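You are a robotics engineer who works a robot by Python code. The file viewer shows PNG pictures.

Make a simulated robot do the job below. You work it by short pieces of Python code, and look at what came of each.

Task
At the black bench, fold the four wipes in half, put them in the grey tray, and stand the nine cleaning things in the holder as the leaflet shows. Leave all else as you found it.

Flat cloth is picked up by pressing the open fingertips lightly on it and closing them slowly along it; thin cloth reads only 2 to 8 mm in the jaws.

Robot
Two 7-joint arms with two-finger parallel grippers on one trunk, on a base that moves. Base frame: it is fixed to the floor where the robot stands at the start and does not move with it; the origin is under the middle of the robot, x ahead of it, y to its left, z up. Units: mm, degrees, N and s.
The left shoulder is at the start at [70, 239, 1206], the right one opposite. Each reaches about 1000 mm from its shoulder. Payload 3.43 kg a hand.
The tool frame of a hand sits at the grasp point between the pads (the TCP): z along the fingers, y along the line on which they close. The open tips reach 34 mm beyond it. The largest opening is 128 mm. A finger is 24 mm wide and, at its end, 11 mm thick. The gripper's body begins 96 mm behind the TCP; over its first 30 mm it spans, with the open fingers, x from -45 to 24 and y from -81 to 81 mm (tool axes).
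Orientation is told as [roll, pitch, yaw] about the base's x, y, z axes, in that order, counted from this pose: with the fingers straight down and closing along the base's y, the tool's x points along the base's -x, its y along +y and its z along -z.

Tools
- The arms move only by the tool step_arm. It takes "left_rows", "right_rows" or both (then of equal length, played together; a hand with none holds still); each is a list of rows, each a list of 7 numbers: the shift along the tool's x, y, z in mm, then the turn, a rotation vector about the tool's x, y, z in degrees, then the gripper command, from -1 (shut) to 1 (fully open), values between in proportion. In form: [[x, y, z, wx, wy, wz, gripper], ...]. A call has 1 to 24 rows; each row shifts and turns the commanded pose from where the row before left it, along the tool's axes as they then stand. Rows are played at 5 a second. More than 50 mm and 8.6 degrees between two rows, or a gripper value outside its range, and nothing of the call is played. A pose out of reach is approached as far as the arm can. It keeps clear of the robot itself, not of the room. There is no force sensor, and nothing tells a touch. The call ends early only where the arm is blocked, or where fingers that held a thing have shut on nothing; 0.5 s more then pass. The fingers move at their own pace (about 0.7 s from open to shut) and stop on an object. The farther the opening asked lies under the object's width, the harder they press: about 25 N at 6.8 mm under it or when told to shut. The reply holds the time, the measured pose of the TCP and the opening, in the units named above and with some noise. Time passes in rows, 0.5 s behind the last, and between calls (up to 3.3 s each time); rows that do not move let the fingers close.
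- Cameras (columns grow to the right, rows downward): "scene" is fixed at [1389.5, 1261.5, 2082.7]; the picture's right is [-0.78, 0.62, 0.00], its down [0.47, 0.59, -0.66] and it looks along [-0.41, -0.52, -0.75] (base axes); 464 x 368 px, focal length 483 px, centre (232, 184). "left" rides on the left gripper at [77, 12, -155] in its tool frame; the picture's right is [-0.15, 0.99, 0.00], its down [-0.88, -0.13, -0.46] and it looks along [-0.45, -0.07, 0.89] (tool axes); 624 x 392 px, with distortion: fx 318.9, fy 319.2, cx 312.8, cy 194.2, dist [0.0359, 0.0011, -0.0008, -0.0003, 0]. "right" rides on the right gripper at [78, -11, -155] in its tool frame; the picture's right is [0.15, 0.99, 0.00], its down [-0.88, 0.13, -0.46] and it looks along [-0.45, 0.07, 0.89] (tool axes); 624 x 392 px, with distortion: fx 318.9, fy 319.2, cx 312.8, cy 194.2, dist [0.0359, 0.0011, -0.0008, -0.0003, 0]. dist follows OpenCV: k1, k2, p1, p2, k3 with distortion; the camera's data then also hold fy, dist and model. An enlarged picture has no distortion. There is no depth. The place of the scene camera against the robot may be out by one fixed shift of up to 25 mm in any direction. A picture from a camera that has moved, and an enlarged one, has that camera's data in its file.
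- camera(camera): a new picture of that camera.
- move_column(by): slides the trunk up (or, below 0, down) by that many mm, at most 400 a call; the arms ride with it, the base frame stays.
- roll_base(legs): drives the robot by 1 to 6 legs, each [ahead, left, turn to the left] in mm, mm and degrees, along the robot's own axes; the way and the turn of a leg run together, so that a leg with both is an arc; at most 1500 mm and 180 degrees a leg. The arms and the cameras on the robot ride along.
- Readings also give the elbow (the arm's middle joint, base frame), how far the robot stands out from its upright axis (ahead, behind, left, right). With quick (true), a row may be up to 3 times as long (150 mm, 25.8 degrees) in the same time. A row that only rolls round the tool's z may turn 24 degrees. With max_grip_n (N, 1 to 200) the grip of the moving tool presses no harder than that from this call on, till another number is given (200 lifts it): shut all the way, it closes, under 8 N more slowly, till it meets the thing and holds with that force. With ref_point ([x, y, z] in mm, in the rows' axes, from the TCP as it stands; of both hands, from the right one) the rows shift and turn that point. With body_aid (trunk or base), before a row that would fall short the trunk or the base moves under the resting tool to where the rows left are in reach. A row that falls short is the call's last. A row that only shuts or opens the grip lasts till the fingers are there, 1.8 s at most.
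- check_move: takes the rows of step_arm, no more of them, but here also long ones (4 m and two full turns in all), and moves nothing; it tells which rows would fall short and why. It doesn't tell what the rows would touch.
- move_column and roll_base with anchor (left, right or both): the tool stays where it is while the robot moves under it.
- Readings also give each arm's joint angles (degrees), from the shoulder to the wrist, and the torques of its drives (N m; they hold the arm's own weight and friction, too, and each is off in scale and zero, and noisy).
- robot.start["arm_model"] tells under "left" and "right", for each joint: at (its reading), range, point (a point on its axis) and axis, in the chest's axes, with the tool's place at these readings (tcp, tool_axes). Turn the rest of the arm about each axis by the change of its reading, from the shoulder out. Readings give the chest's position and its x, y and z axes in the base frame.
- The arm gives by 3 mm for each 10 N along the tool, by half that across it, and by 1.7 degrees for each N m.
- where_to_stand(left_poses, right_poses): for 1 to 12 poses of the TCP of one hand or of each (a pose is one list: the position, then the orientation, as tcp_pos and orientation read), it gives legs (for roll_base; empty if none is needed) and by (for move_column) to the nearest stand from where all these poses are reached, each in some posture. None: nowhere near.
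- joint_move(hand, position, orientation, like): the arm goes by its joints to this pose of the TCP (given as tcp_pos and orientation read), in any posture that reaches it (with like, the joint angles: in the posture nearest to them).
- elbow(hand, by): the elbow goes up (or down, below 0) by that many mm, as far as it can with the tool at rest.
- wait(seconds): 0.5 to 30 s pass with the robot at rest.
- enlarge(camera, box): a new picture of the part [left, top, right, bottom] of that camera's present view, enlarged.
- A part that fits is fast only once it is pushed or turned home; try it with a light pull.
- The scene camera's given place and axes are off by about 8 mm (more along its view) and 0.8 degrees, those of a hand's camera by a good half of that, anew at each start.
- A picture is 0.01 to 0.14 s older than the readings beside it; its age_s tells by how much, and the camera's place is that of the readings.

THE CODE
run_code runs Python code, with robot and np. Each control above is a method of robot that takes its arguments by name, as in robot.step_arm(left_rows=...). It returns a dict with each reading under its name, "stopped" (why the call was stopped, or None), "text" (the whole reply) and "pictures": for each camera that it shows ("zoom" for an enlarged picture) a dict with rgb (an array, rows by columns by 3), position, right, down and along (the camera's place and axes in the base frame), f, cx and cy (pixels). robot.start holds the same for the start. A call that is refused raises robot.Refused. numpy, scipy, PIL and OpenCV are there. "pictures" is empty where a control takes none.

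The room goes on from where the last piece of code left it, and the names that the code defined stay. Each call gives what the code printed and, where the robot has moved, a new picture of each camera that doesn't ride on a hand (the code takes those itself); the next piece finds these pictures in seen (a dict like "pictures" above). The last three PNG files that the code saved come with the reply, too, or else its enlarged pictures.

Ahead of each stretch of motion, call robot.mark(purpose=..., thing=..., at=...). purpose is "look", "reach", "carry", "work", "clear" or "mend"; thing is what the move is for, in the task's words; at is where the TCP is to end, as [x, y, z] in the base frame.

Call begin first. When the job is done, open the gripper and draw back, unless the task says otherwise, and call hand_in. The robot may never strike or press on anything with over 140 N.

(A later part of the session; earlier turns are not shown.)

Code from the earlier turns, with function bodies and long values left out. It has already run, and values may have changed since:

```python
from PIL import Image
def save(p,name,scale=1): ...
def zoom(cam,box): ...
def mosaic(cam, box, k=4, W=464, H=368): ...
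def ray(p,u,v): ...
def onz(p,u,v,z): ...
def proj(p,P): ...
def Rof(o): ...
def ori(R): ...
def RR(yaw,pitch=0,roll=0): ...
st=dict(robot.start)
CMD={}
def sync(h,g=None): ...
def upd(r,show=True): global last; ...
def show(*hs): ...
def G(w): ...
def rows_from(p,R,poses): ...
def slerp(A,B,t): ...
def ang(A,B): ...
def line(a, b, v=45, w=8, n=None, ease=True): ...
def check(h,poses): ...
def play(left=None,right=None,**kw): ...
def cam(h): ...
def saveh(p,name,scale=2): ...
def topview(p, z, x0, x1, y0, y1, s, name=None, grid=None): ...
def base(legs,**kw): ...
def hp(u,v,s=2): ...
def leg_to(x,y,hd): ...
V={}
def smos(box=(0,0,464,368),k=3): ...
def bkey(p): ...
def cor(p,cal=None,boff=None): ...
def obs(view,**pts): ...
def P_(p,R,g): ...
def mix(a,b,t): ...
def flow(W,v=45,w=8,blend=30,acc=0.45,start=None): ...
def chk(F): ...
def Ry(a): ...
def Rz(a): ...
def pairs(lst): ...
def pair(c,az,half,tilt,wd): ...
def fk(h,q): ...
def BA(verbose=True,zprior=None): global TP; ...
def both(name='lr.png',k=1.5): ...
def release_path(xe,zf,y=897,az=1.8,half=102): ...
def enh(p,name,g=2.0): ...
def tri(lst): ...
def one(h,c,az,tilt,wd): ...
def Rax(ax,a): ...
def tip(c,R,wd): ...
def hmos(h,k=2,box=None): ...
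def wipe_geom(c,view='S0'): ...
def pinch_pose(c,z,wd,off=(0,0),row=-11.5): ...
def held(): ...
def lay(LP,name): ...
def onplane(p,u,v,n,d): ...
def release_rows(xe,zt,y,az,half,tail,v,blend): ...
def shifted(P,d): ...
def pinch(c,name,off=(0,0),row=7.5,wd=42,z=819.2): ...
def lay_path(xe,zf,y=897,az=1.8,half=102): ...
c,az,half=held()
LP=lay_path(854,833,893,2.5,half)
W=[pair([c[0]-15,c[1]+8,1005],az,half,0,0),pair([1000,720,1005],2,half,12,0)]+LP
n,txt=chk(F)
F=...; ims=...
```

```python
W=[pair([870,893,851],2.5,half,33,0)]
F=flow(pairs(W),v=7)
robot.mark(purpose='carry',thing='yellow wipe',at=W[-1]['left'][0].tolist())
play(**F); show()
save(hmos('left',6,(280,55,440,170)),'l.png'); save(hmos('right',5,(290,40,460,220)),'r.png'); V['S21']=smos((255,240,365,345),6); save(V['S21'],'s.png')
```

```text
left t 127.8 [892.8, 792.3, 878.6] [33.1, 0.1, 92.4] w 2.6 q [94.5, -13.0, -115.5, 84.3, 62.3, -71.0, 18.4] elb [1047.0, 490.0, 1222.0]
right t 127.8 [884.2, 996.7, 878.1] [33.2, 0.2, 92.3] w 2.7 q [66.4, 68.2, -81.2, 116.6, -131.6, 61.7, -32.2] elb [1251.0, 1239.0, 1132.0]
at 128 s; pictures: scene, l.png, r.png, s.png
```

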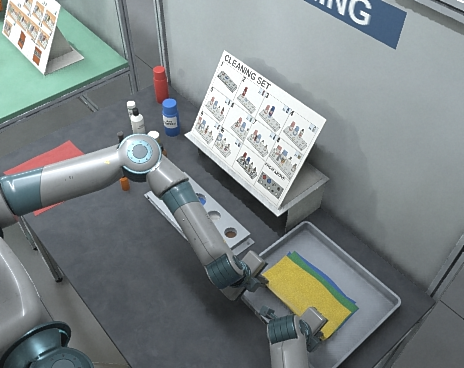

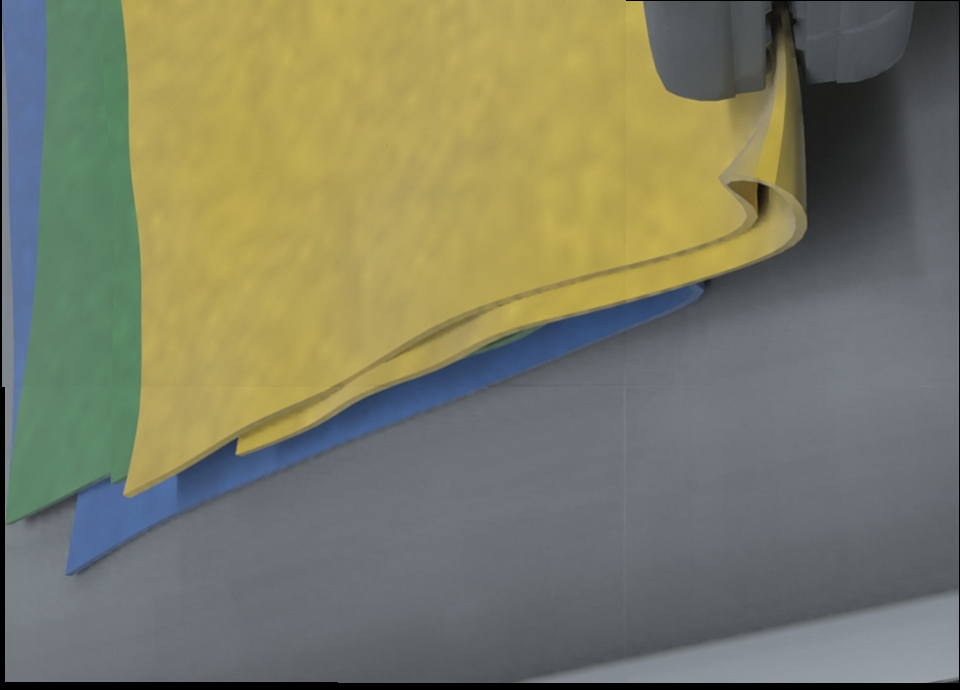

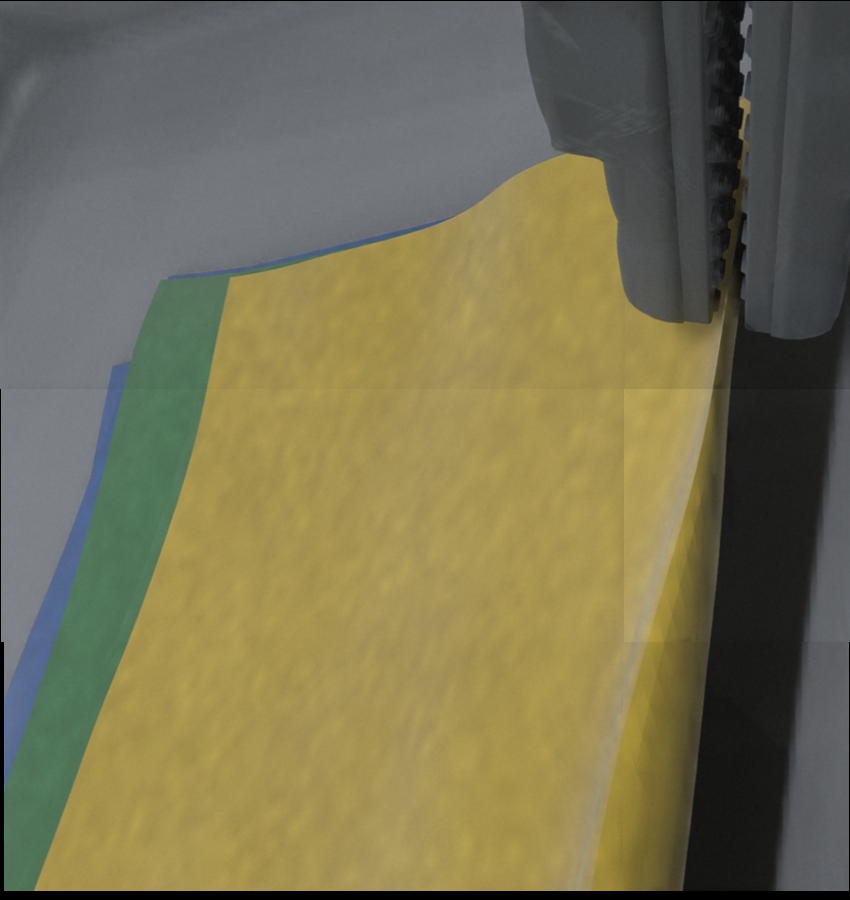

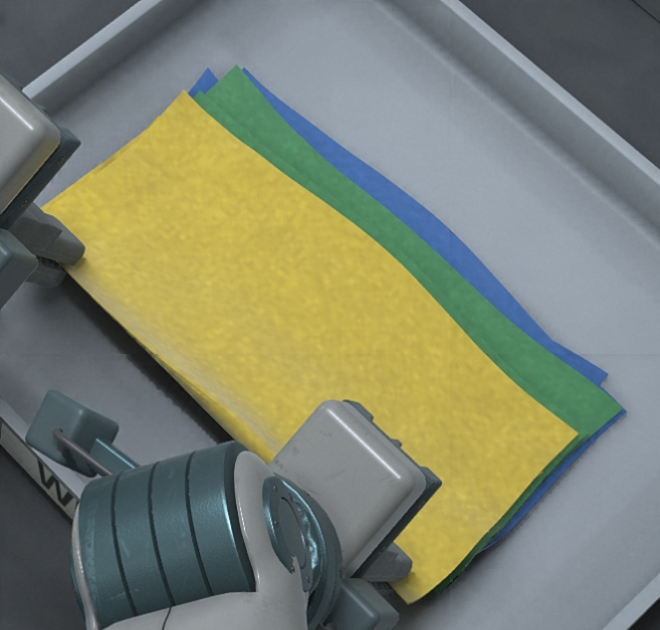

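```python
def release_rows(xe,zt,y,az,half,tail,v,blend):
    a=pair([xe+2,y,zt+1],az,half,33,16)
    W=[pair([xe+26,y,zt+12],az,half,31,18),pair([xe+45,y-5,zt+90],az,half,18,34)]+tail
    F=flow(pairs(W),v=[14,32]+v,blend=[10]+blend,start=a)
    return {h:[mix(tuple(CMD[h]),a[h],0.6),a[h],a[h]]+F[h] for h in F}
bx,by,bh=st['robot x, y, heading']; goal=np.array([1535,318.]); d=np.array([goal[0]-bx,goal[1]-by,0])
hv=pinch_pose('r',880,42,row=7.5)
F=release_rows(870,851,893,2.5,half,[shifted(pinch_pose('r',940,42,row=7.5,off=(-60,130)),-d),shifted(hv,-d)],[48,42],[50,60])
n,txt=chk(F); print(n,txt)
if txt=='every row is in reach':
    robot.mark(purpose='clear',thing='yellow wipe',at=F['left'][-1][0].tolist())
    r=play(**F)
    V['S22']=smos((255,240,365,345),6); save(V['S22'],'s.png')
    robot.mark(purpose='reach',thing='red wipe',at=hv['left'][0].tolist())
    if not r.get('stopped'): base([leg_to(goal[0],goal[1],bh)]); STAND=3
    show()
    V['l22']=hmos('left'); V['r22']=hmos('right'); V['S22']=smos((255,240,365,345),6); save(V['S22'],'s.png')
    ims=[topview(cor(V[k]),821,1000,1310,-150,170,0.5,grid=50) for k in ('l22','r22')]
    Image.fromarray(np.hstack(ims)).save('top.png'); save(V['r22'],'r.png')
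```

```text
22 every row is in reach
[1537.9, 326.8, -177.0] [560.0, 300.0, 730.0, 300.0] t 136.0
left t 136.0 [1171.7, -80.1, 913.7] [0.2, -0.1, 92.1] w 39.7 q [103.7, 78.6, -116.0, 138.3, 82.0, -79.5, -30.7] elb [1383.0, -336.0, 1217.0]
right t 136.0 [1164.5, 124.0, 914.1] [-0.1, 0.1, 92.1] w 42.6 q [81.0, -8.9, -90.5, 105.1, -98.5, 93.0, 24.4] elb [1046.0, 443.0, 1138.0]
at 136 s; pictures: scene, s.png, top.png, r.png
```

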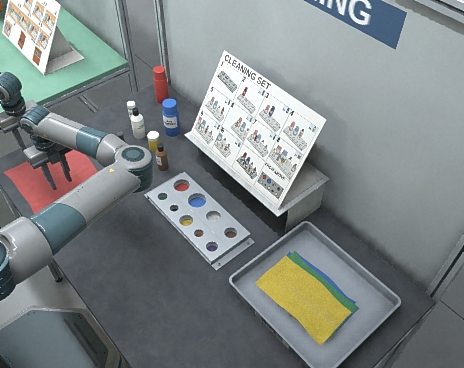

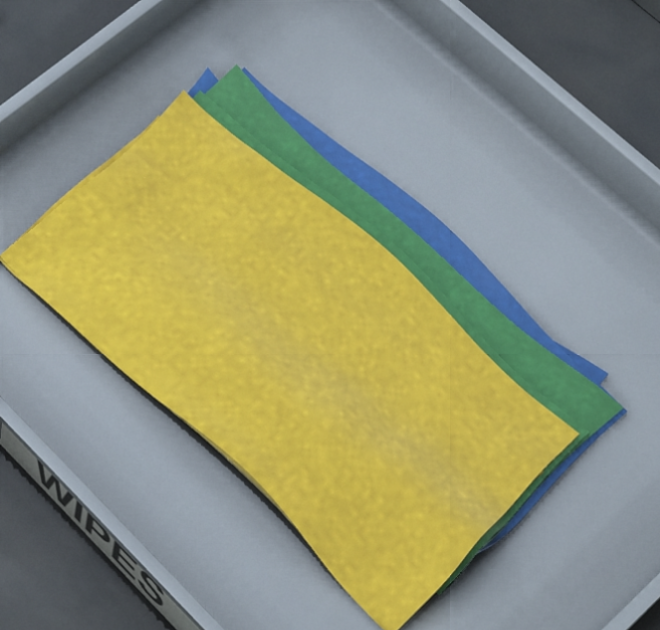

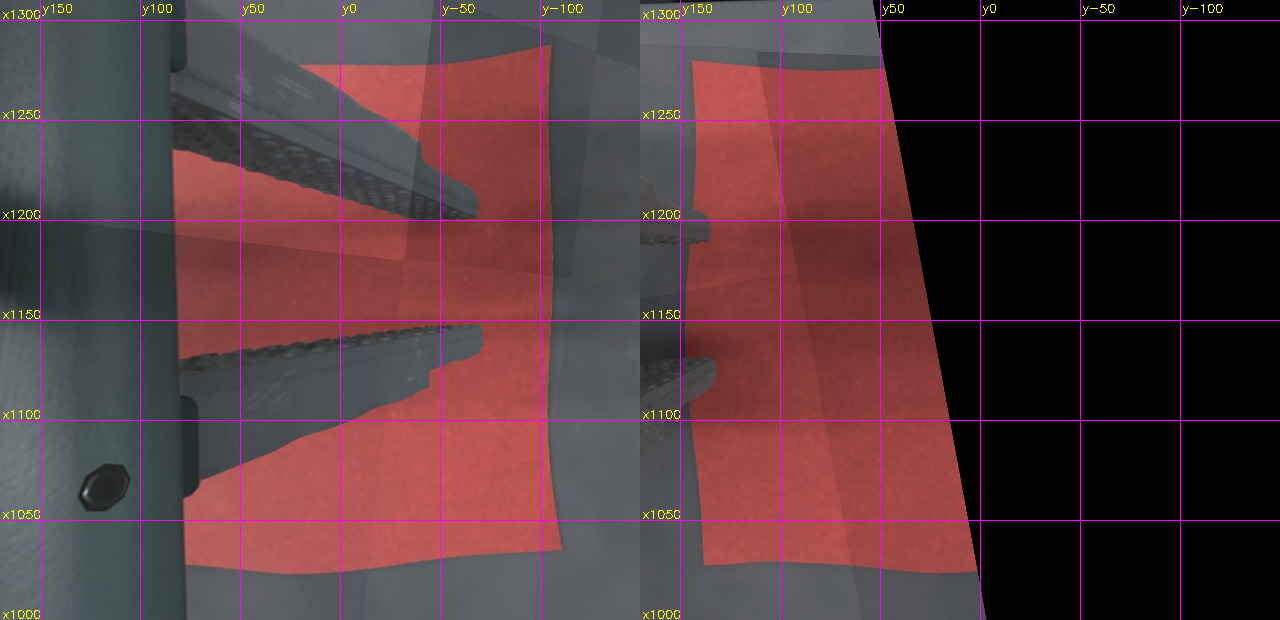

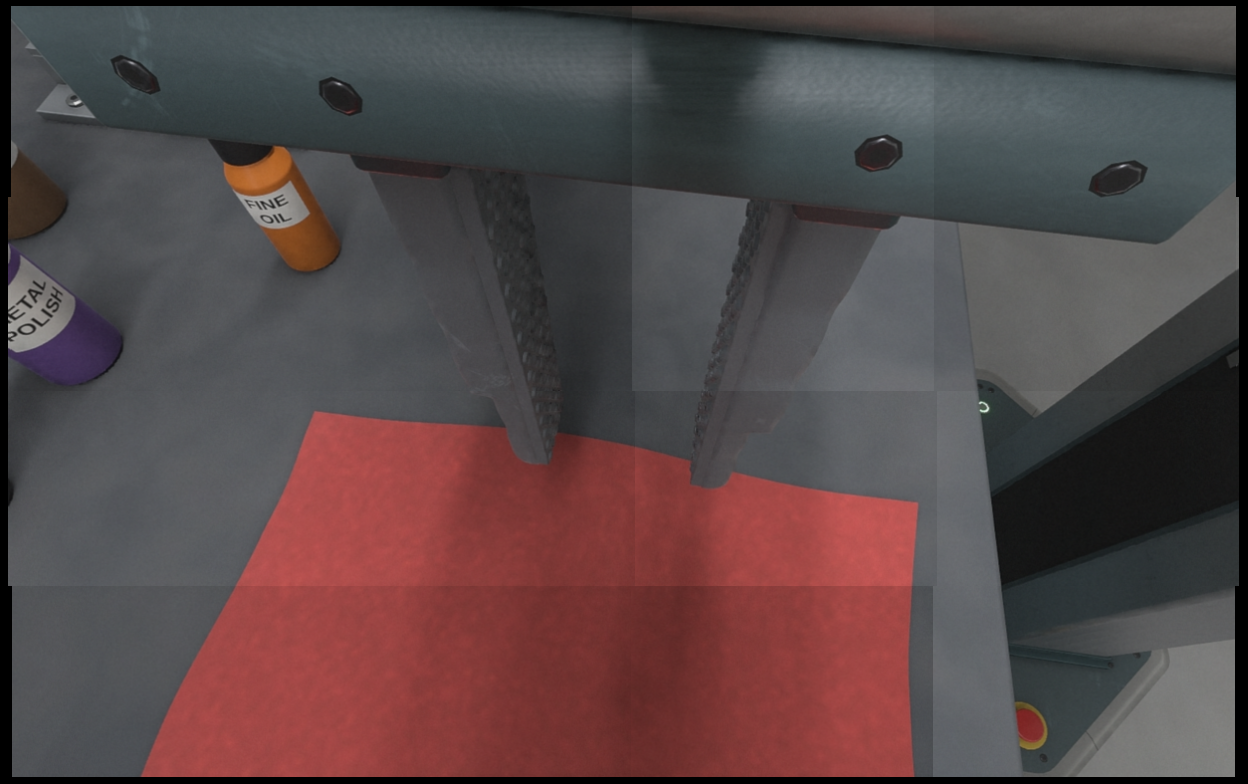

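```python
pinch('r','red wipe',off=(-0.7,3.2))
V['l23']=hmos('left'); V['r23']=hmos('right')
ims=[topview(cor(V[k]),821,1000,1310,-150,170,0.5,grid=50) for k in ('l23','r23')]
Image.fromarray(np.hstack(ims)).save('top.png'); both()
V['S23']=smos((240,230,380,360),5); topview(cor(V['S23']),834,670,920,720,1050,0.4,'top2.png',grid=50);
```

```text
left t 145.0 [1167.6, -80.8, 856.0] [0.0, 0.4, 91.8] w 3.0 q [95.6, 76.1, -118.6, 135.0, 73.8, -73.3, -29.7] elb [1364.0, -332.0, 1202.0]
right t 145.0 [1162.2, 122.5, 855.6] [-0.3, 0.2, 92.0] w 4.2 q [76.5, -8.7, -95.5, 102.3, -103.7, 89.2, 22.4] elb [1053.0, 445.0, 1104.0]
[1168.1  -81.9  853.2] [1161.4  122.   853.2]
at 145 s; pictures: scene, top.png, lr.png, top2.png
```

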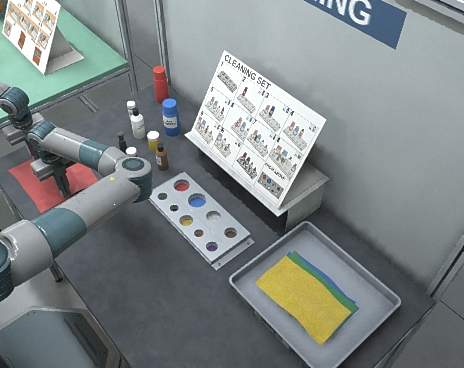

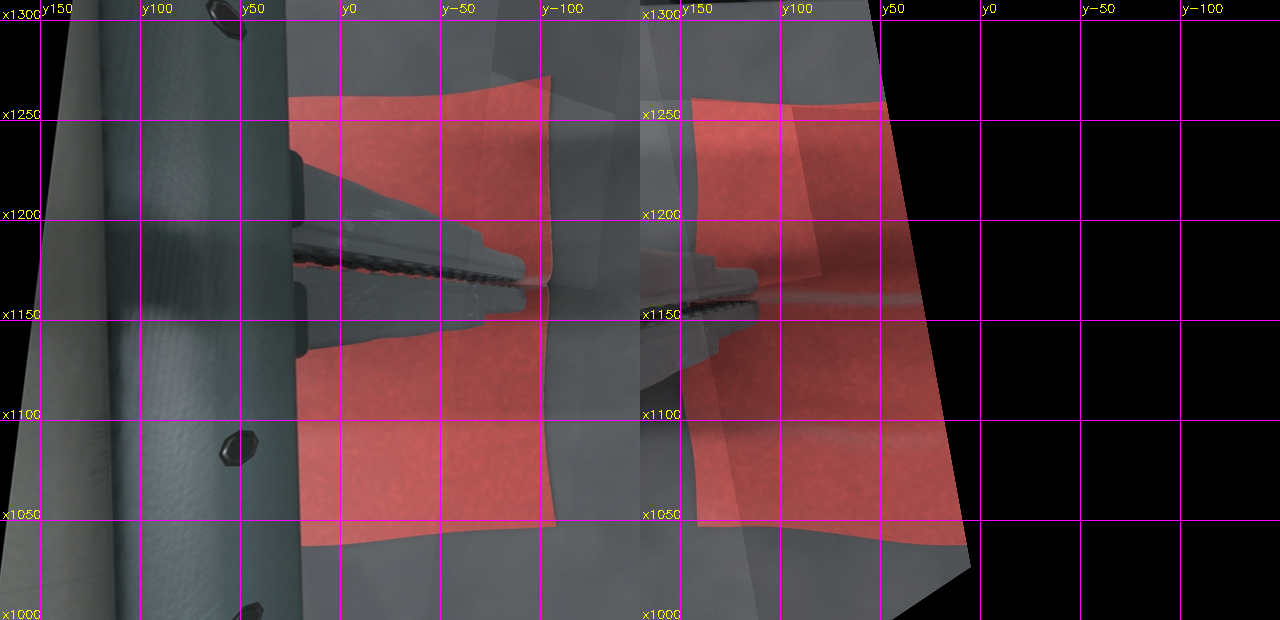

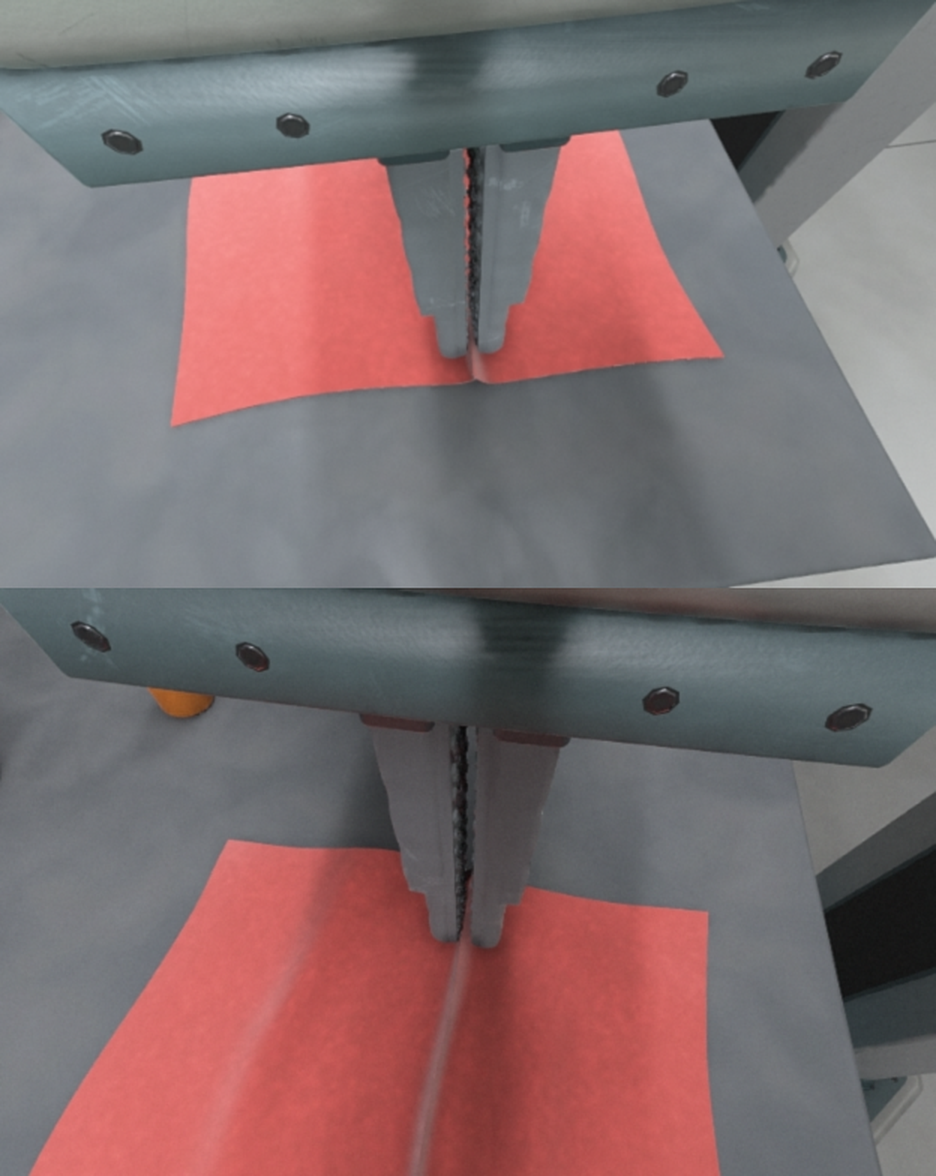

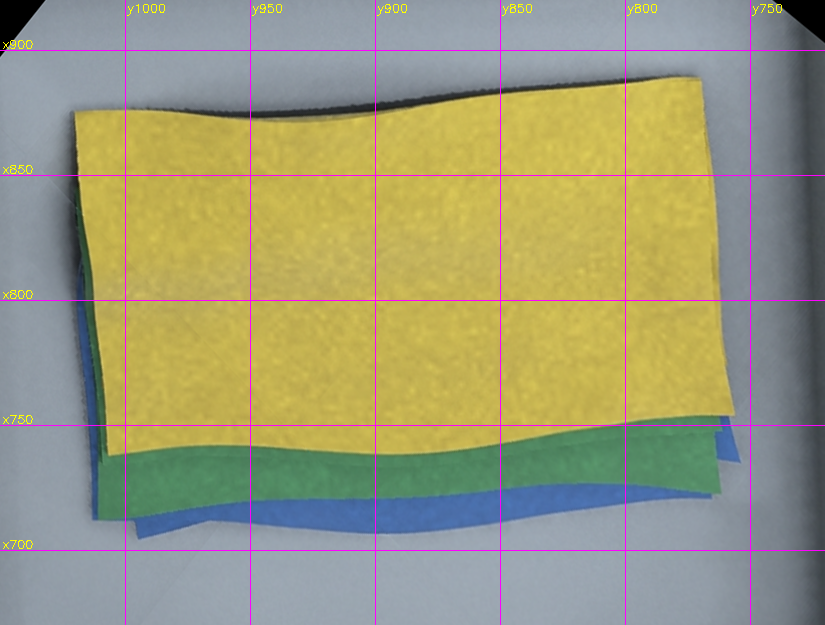

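```python
def lay_path(xe,zf,y=897,az=1.8,half=102):
    return [pair([xe-70,y,zf+172],az,half,26,0),pair([xe-146,y,zf+136],az,half,38,0),pair([xe-101,y,zf+98],az,half,37,0),pair([xe-22,y,zf+31],az,half,31,0),pair([xe,y,zf+17],az,half,29,0)]
c,az,half=held(); print(c,az,half)
W=[pair([c[0]-10,c[1]+5,995],az,half,0,0),pair([c[0]-35,c[1]+150,1008],az,half,0,0)]
F=flow(pairs(W),v=[30,42],blend=55); n,txt=chk(F); print(n,txt)
robot.mark(purpose='work',thing='red wipe',at=W[-1]['left'][0].tolist())
r=play(**F); show()
if min(st['left_gripper_width'],st['right_gripper_width'])>1 and not r.get('stopped'):
    LP=lay_path(882,836,890,2.8,half)
    robot.mark(purpose='carry',thing='red wipe',at=LP[-1]['left'][0].tolist())
    base([leg_to(1525,630,-177.6)]); STAND=4; show()
    c,az,half=held(); print(c,az,half)
    LP=lay_path(882,836,890,2.8,102)
    W=[pair([1020,740,1008],2.5,102,10,0)]+LP
    print(chk(flow(pairs(W),v=[46,44,30,20,20,14],blend=[150,50,25,20,15])))
both()
```

```text
[1164.7   20.   819.2] 1.870275460091202 102.0
11 every row is in reach
left t 148.5 [1132.7, 69.4, 1042.3] [0.0, 0.1, 91.8] w 2.9 q [114.5, 52.9, -104.6, 137.7, 103.5, -83.1, -8.8] elb [1230.0, -252.0, 1314.0]
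right t 148.5 [1125.7, 273.7, 1042.0] [0.0, -0.1, 92.0] w 3.0 q [92.9, 11.3, -80.0, 121.4, -82.2, 97.5, 21.5] elb [1027.0, 594.0, 1232.0]
[1523.4, 634.3, -178.0] [570.0, 300.0, 640.0, 370.0] t 151.1
left t 151.1 [1118.9, 383.2, 1042.2] [0.0, 0.1, 91.3] w 2.9 q [114.5, 53.0, -104.6, 137.7, 103.5, -83.0, -8.8] elb [1214.0, 61.0, 1314.0]
right t 151.1 [1113.1, 588.0, 1042.0] [0.0, 0.0, 91.5] w 3.0 q [92.9, 11.3, -80.0, 121.4, -82.2, 97.5, 21.5] elb [1017.0, 908.0, 1232.0]
[1116.   485.6 1008.1] 1.6221074901111014 102.47072633580645
(25, 'every row is in reach')
at 151 s; pictures: scene, lr.png
```

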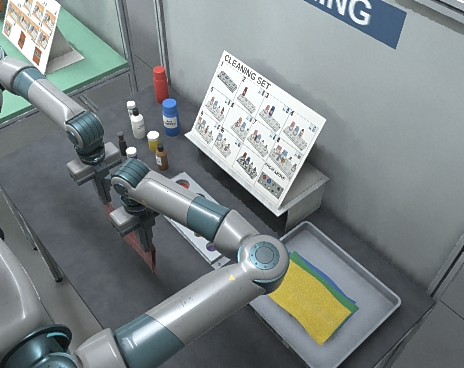

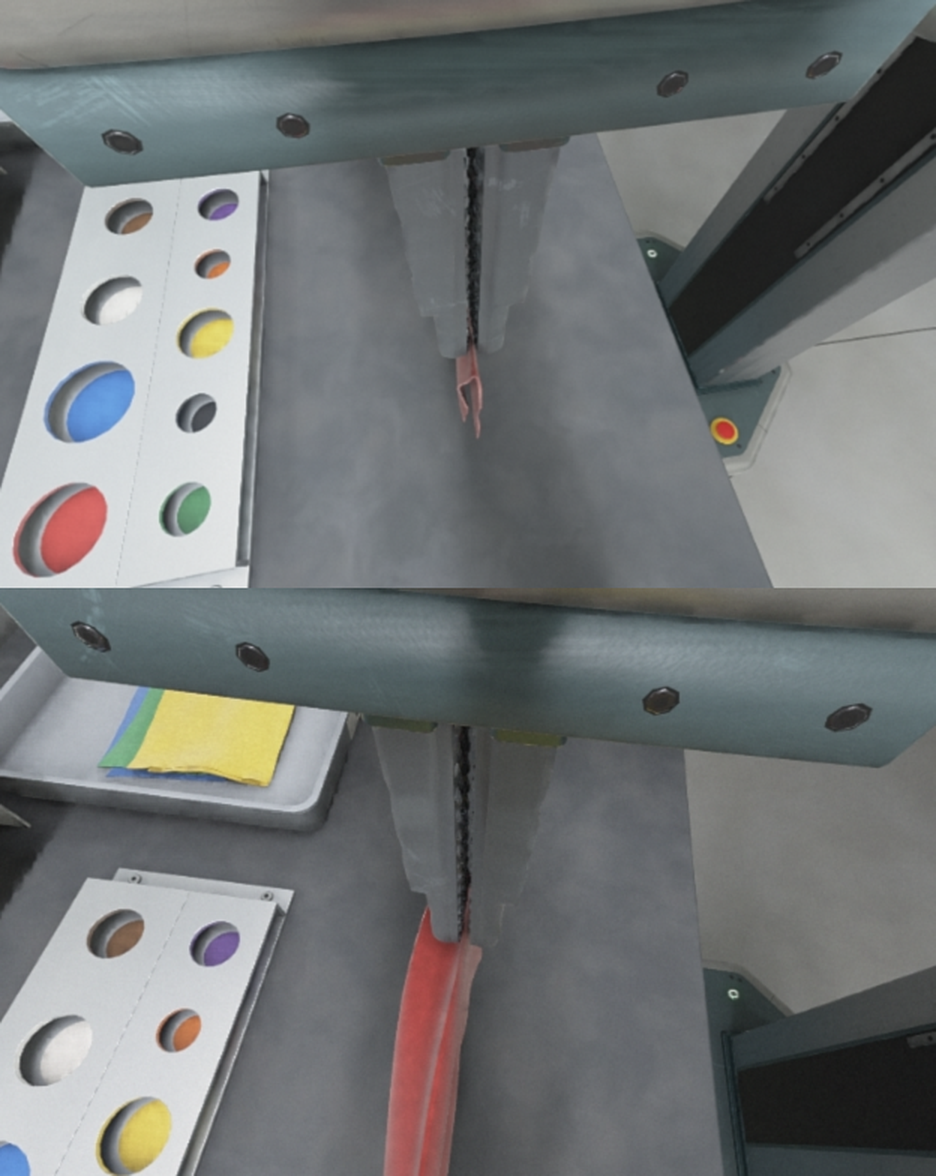

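```python
V['l24']=hmos('left',3); V['r24']=hmos('right',3)
F=flow(pairs(W[:2]),v=[46,42],blend=[150])
robot.mark(purpose='carry',thing='red wipe',at=LP[-1]['left'][0].tolist())
r=play(**F); show()
if not r.get('stopped'): lay(LP,'red wipe')
save(hmos('left',6,(280,55,440,170)),'l.png'); save(hmos('right',5,(290,40,460,220)),'r.png'); V['S25']=smos((240,230,380,360),5); save(V['S25'],'s.png')
```

```text
left t 155.5 [830.8, 789.0, 1038.6] [26.0, 0.2, 92.7] w 2.9 q [106.0, -9.5, -105.5, 72.0, 84.3, -74.2, -5.9] elb [1056.0, 479.0, 1311.0]
right t 155.5 [821.6, 991.7, 1038.3] [26.0, -0.2, 92.6] w 2.9 q [86.4, 58.8, -77.1, 103.4, -107.9, 81.2, -46.3] elb [1182.0, 1212.0, 1196.0]
left t 158.9 [902.3, 788.5, 882.9] [28.9, 0.0, 92.7] w 2.9 q [96.1, -10.8, -115.5, 86.3, 67.3, -69.5, 17.0] elb [1044.0, 486.0, 1235.0]
right t 158.9 [893.0, 992.0, 882.4] [28.8, 0.3, 92.7] w 2.7 q [69.1, 66.0, -82.2, 116.5, -126.5, 65.9, -33.5] elb [1238.0, 1242.0, 1137.0]
at 159 s; pictures: scene, l.png, r.png, s.png
```

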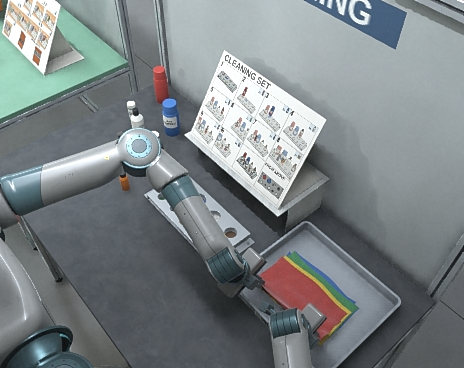

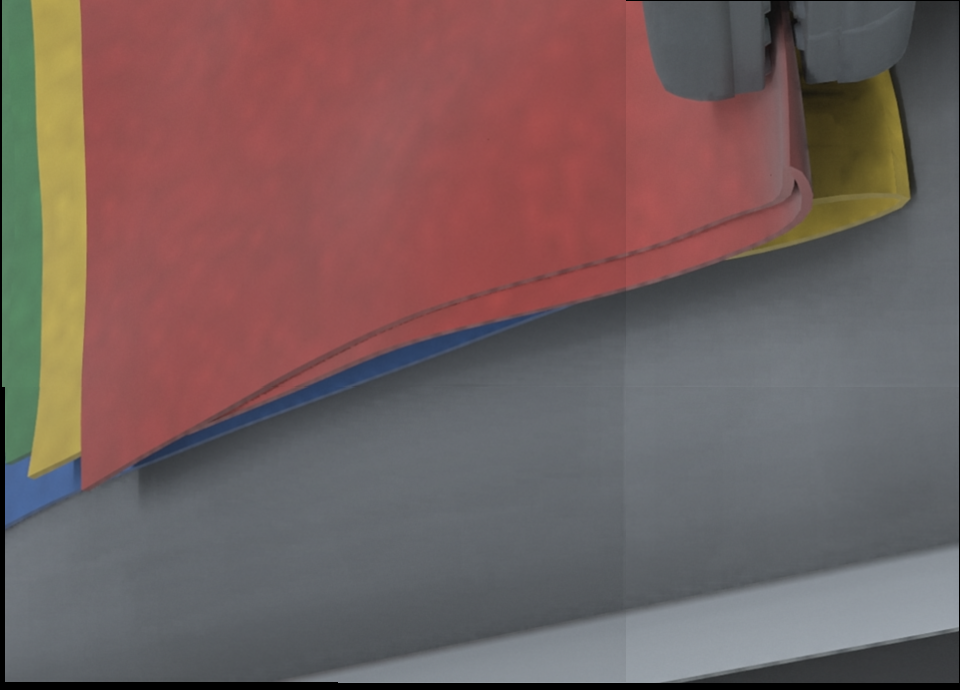

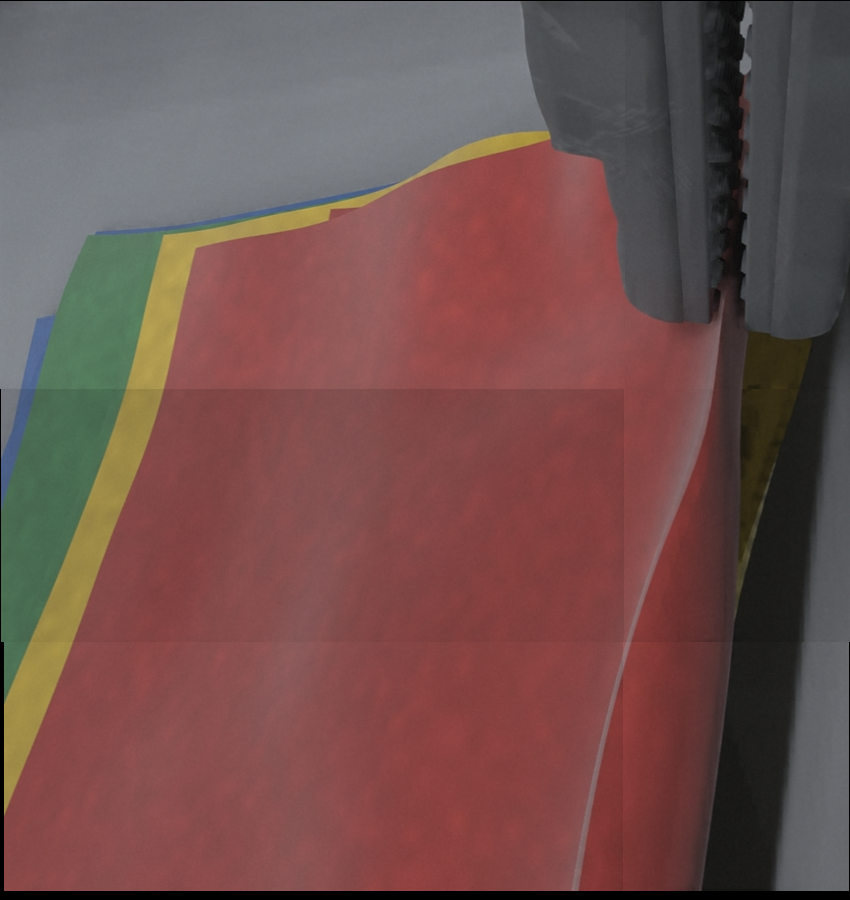

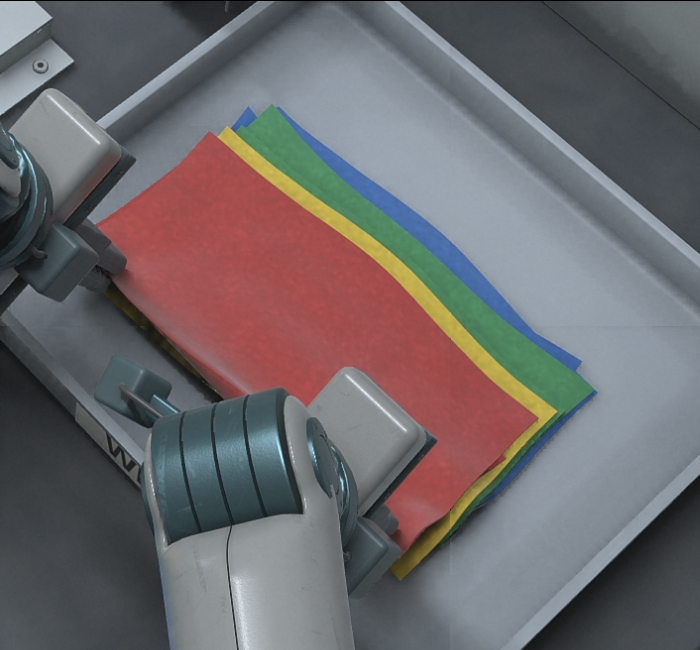

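```python
V['r25']=hmos('right',5,(290,40,460,220)); V['l25']=hmos('left',6,(280,55,440,170))
p=cor(V['r25']); print('right top',onz(p,195,248,836),'bottom',onz(p,330,210,835),'yellow top',onz(p,163,236,833))
p=cor(V['l25']); print('left top',onz(p,82,490,834),'yellow top',onz(p,28,476,832))
print(tri([('r25',(195,248)),('S25',(538,418))]),tri([('r25',(330,210)),('S25',(504,458))]),tri([('l25',(82,490)),('S25',(209,132))]))
topview(cor(V['S25']),836,670,920,720,1050,0.4,'top2.png',grid=50);
```

```text
right top [ 753.1 1001.6  836. ] bottom [ 782.  1008.2  835. ] yellow top [ 739.5 1005.7  833. ]
left top [765.6 755.4 834. ] yellow top [752.9 759.4 832. ]
(array([ 749.2, 1003. ,  833.1]), [array([-0.6,  0.3]), array([0. , 0.2])]) (array([ 782.7, 1007.9,  835.7]), [array([-0.3,  0.1]), array([-0. ,  0.1])]) (array([768.2, 754.6, 836.9]), [array([-2.7,  1.9]), array([-0.1,  0.7])])
at 159 s; pictures: top2.png
```

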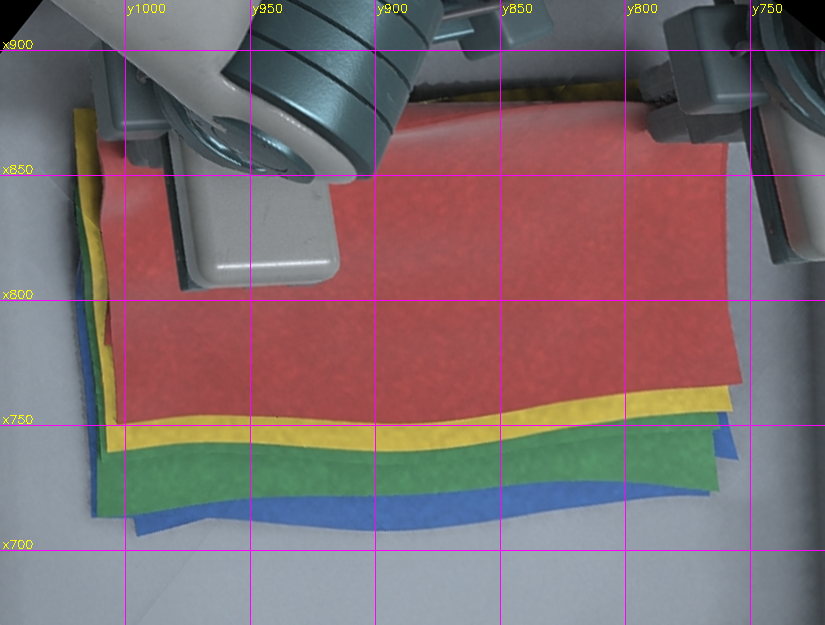

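```python
W=[pair([893,890,856],2.0,102,29,0)]
F=flow(pairs(W),v=6)
robot.mark(purpose='carry',thing='red wipe',at=W[-1]['left'][0].tolist())
play(**F); show()
V['r26']=hmos('right',5,(290,40,480,220)); V['l26']=hmos('left',6,(280,55,450,170)); V['S26']=smos((240,230,380,360),5)
save(V['l26'],'l.png'); save(V['r26'],'r.png')
topview(cor(V['S26']),836,670,920,720,1050,0.4,'top2.png',grid=50);
```

```text
left t 160.4 [911.8, 788.5, 885.5] [28.7, 0.1, 92.2] w 2.9 q [96.5, -10.6, -115.2, 88.2, 67.1, -70.1, 17.9] elb [1044.0, 485.0, 1238.0]
right t 160.4 [905.5, 992.0, 885.4] [28.9, 0.0, 92.2] w 2.7 q [68.8, 67.1, -82.0, 119.0, -127.5, 67.0, -31.6] elb [1245.0, 1247.0, 1138.0]
at 160 s; pictures: scene, l.png, r.png, top2.png
```

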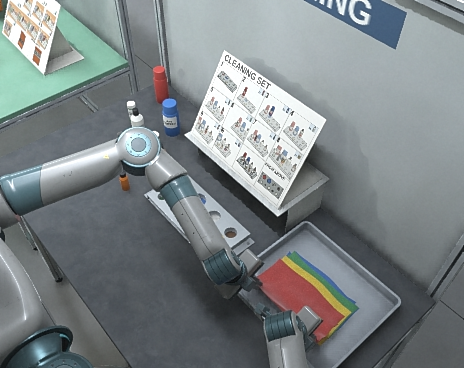

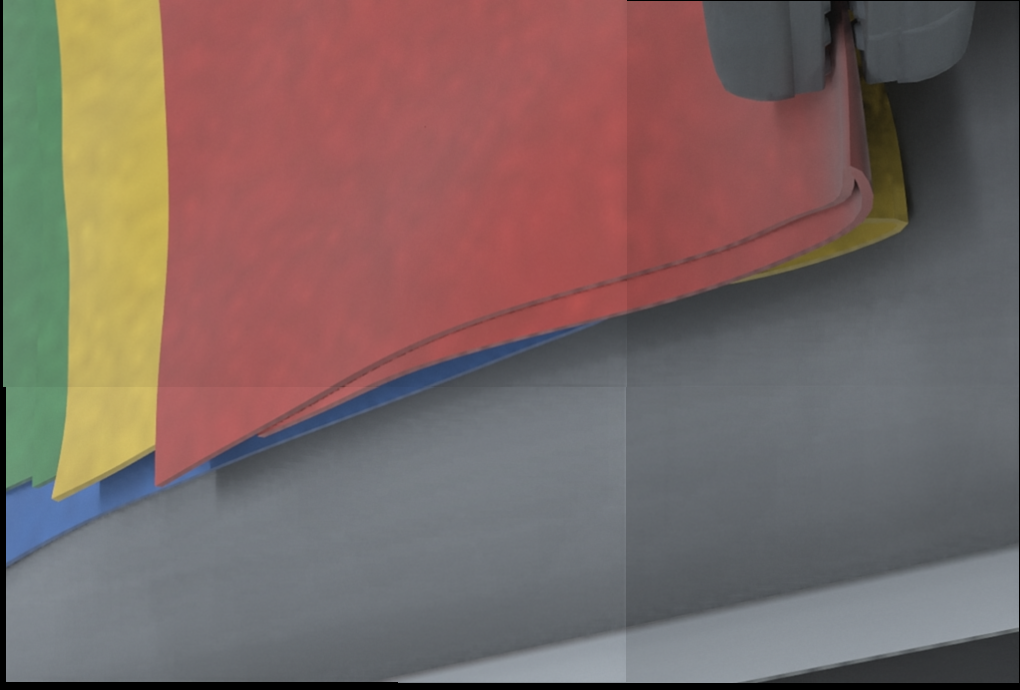

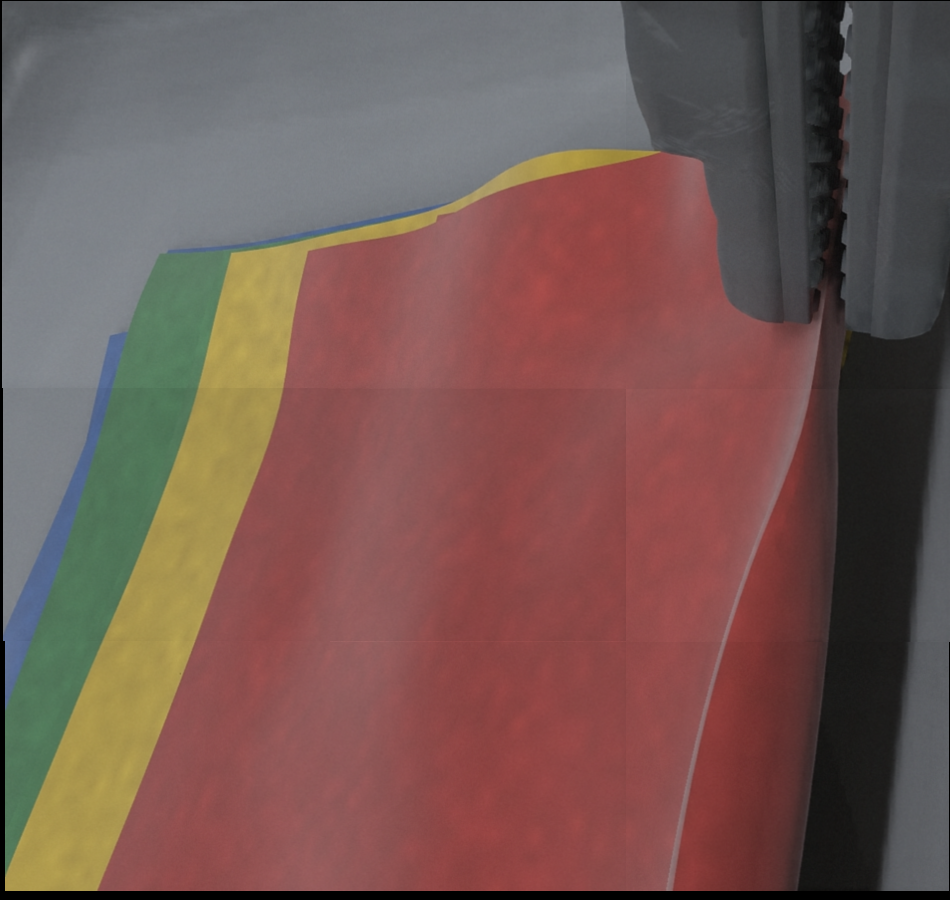

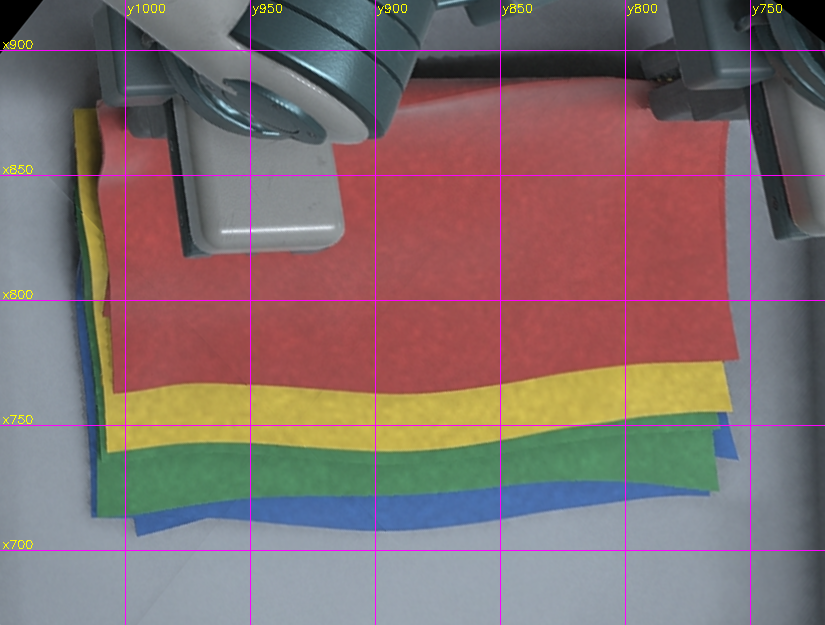

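```python
V['H0']=smos((135,165,265,275),6)
ims=[topview(cor(V[k]),851,780,990,270,700,0.55,grid=50) for k in ('B0','l24','r24','l4')]
Image.fromarray(np.vstack([np.hstack(ims[:2]),np.hstack(ims[2:])])).save('top.png')
save(V['l24'],'l.png',0.8)
```

```text
at 160 s; pictures: top.png, l.png
```

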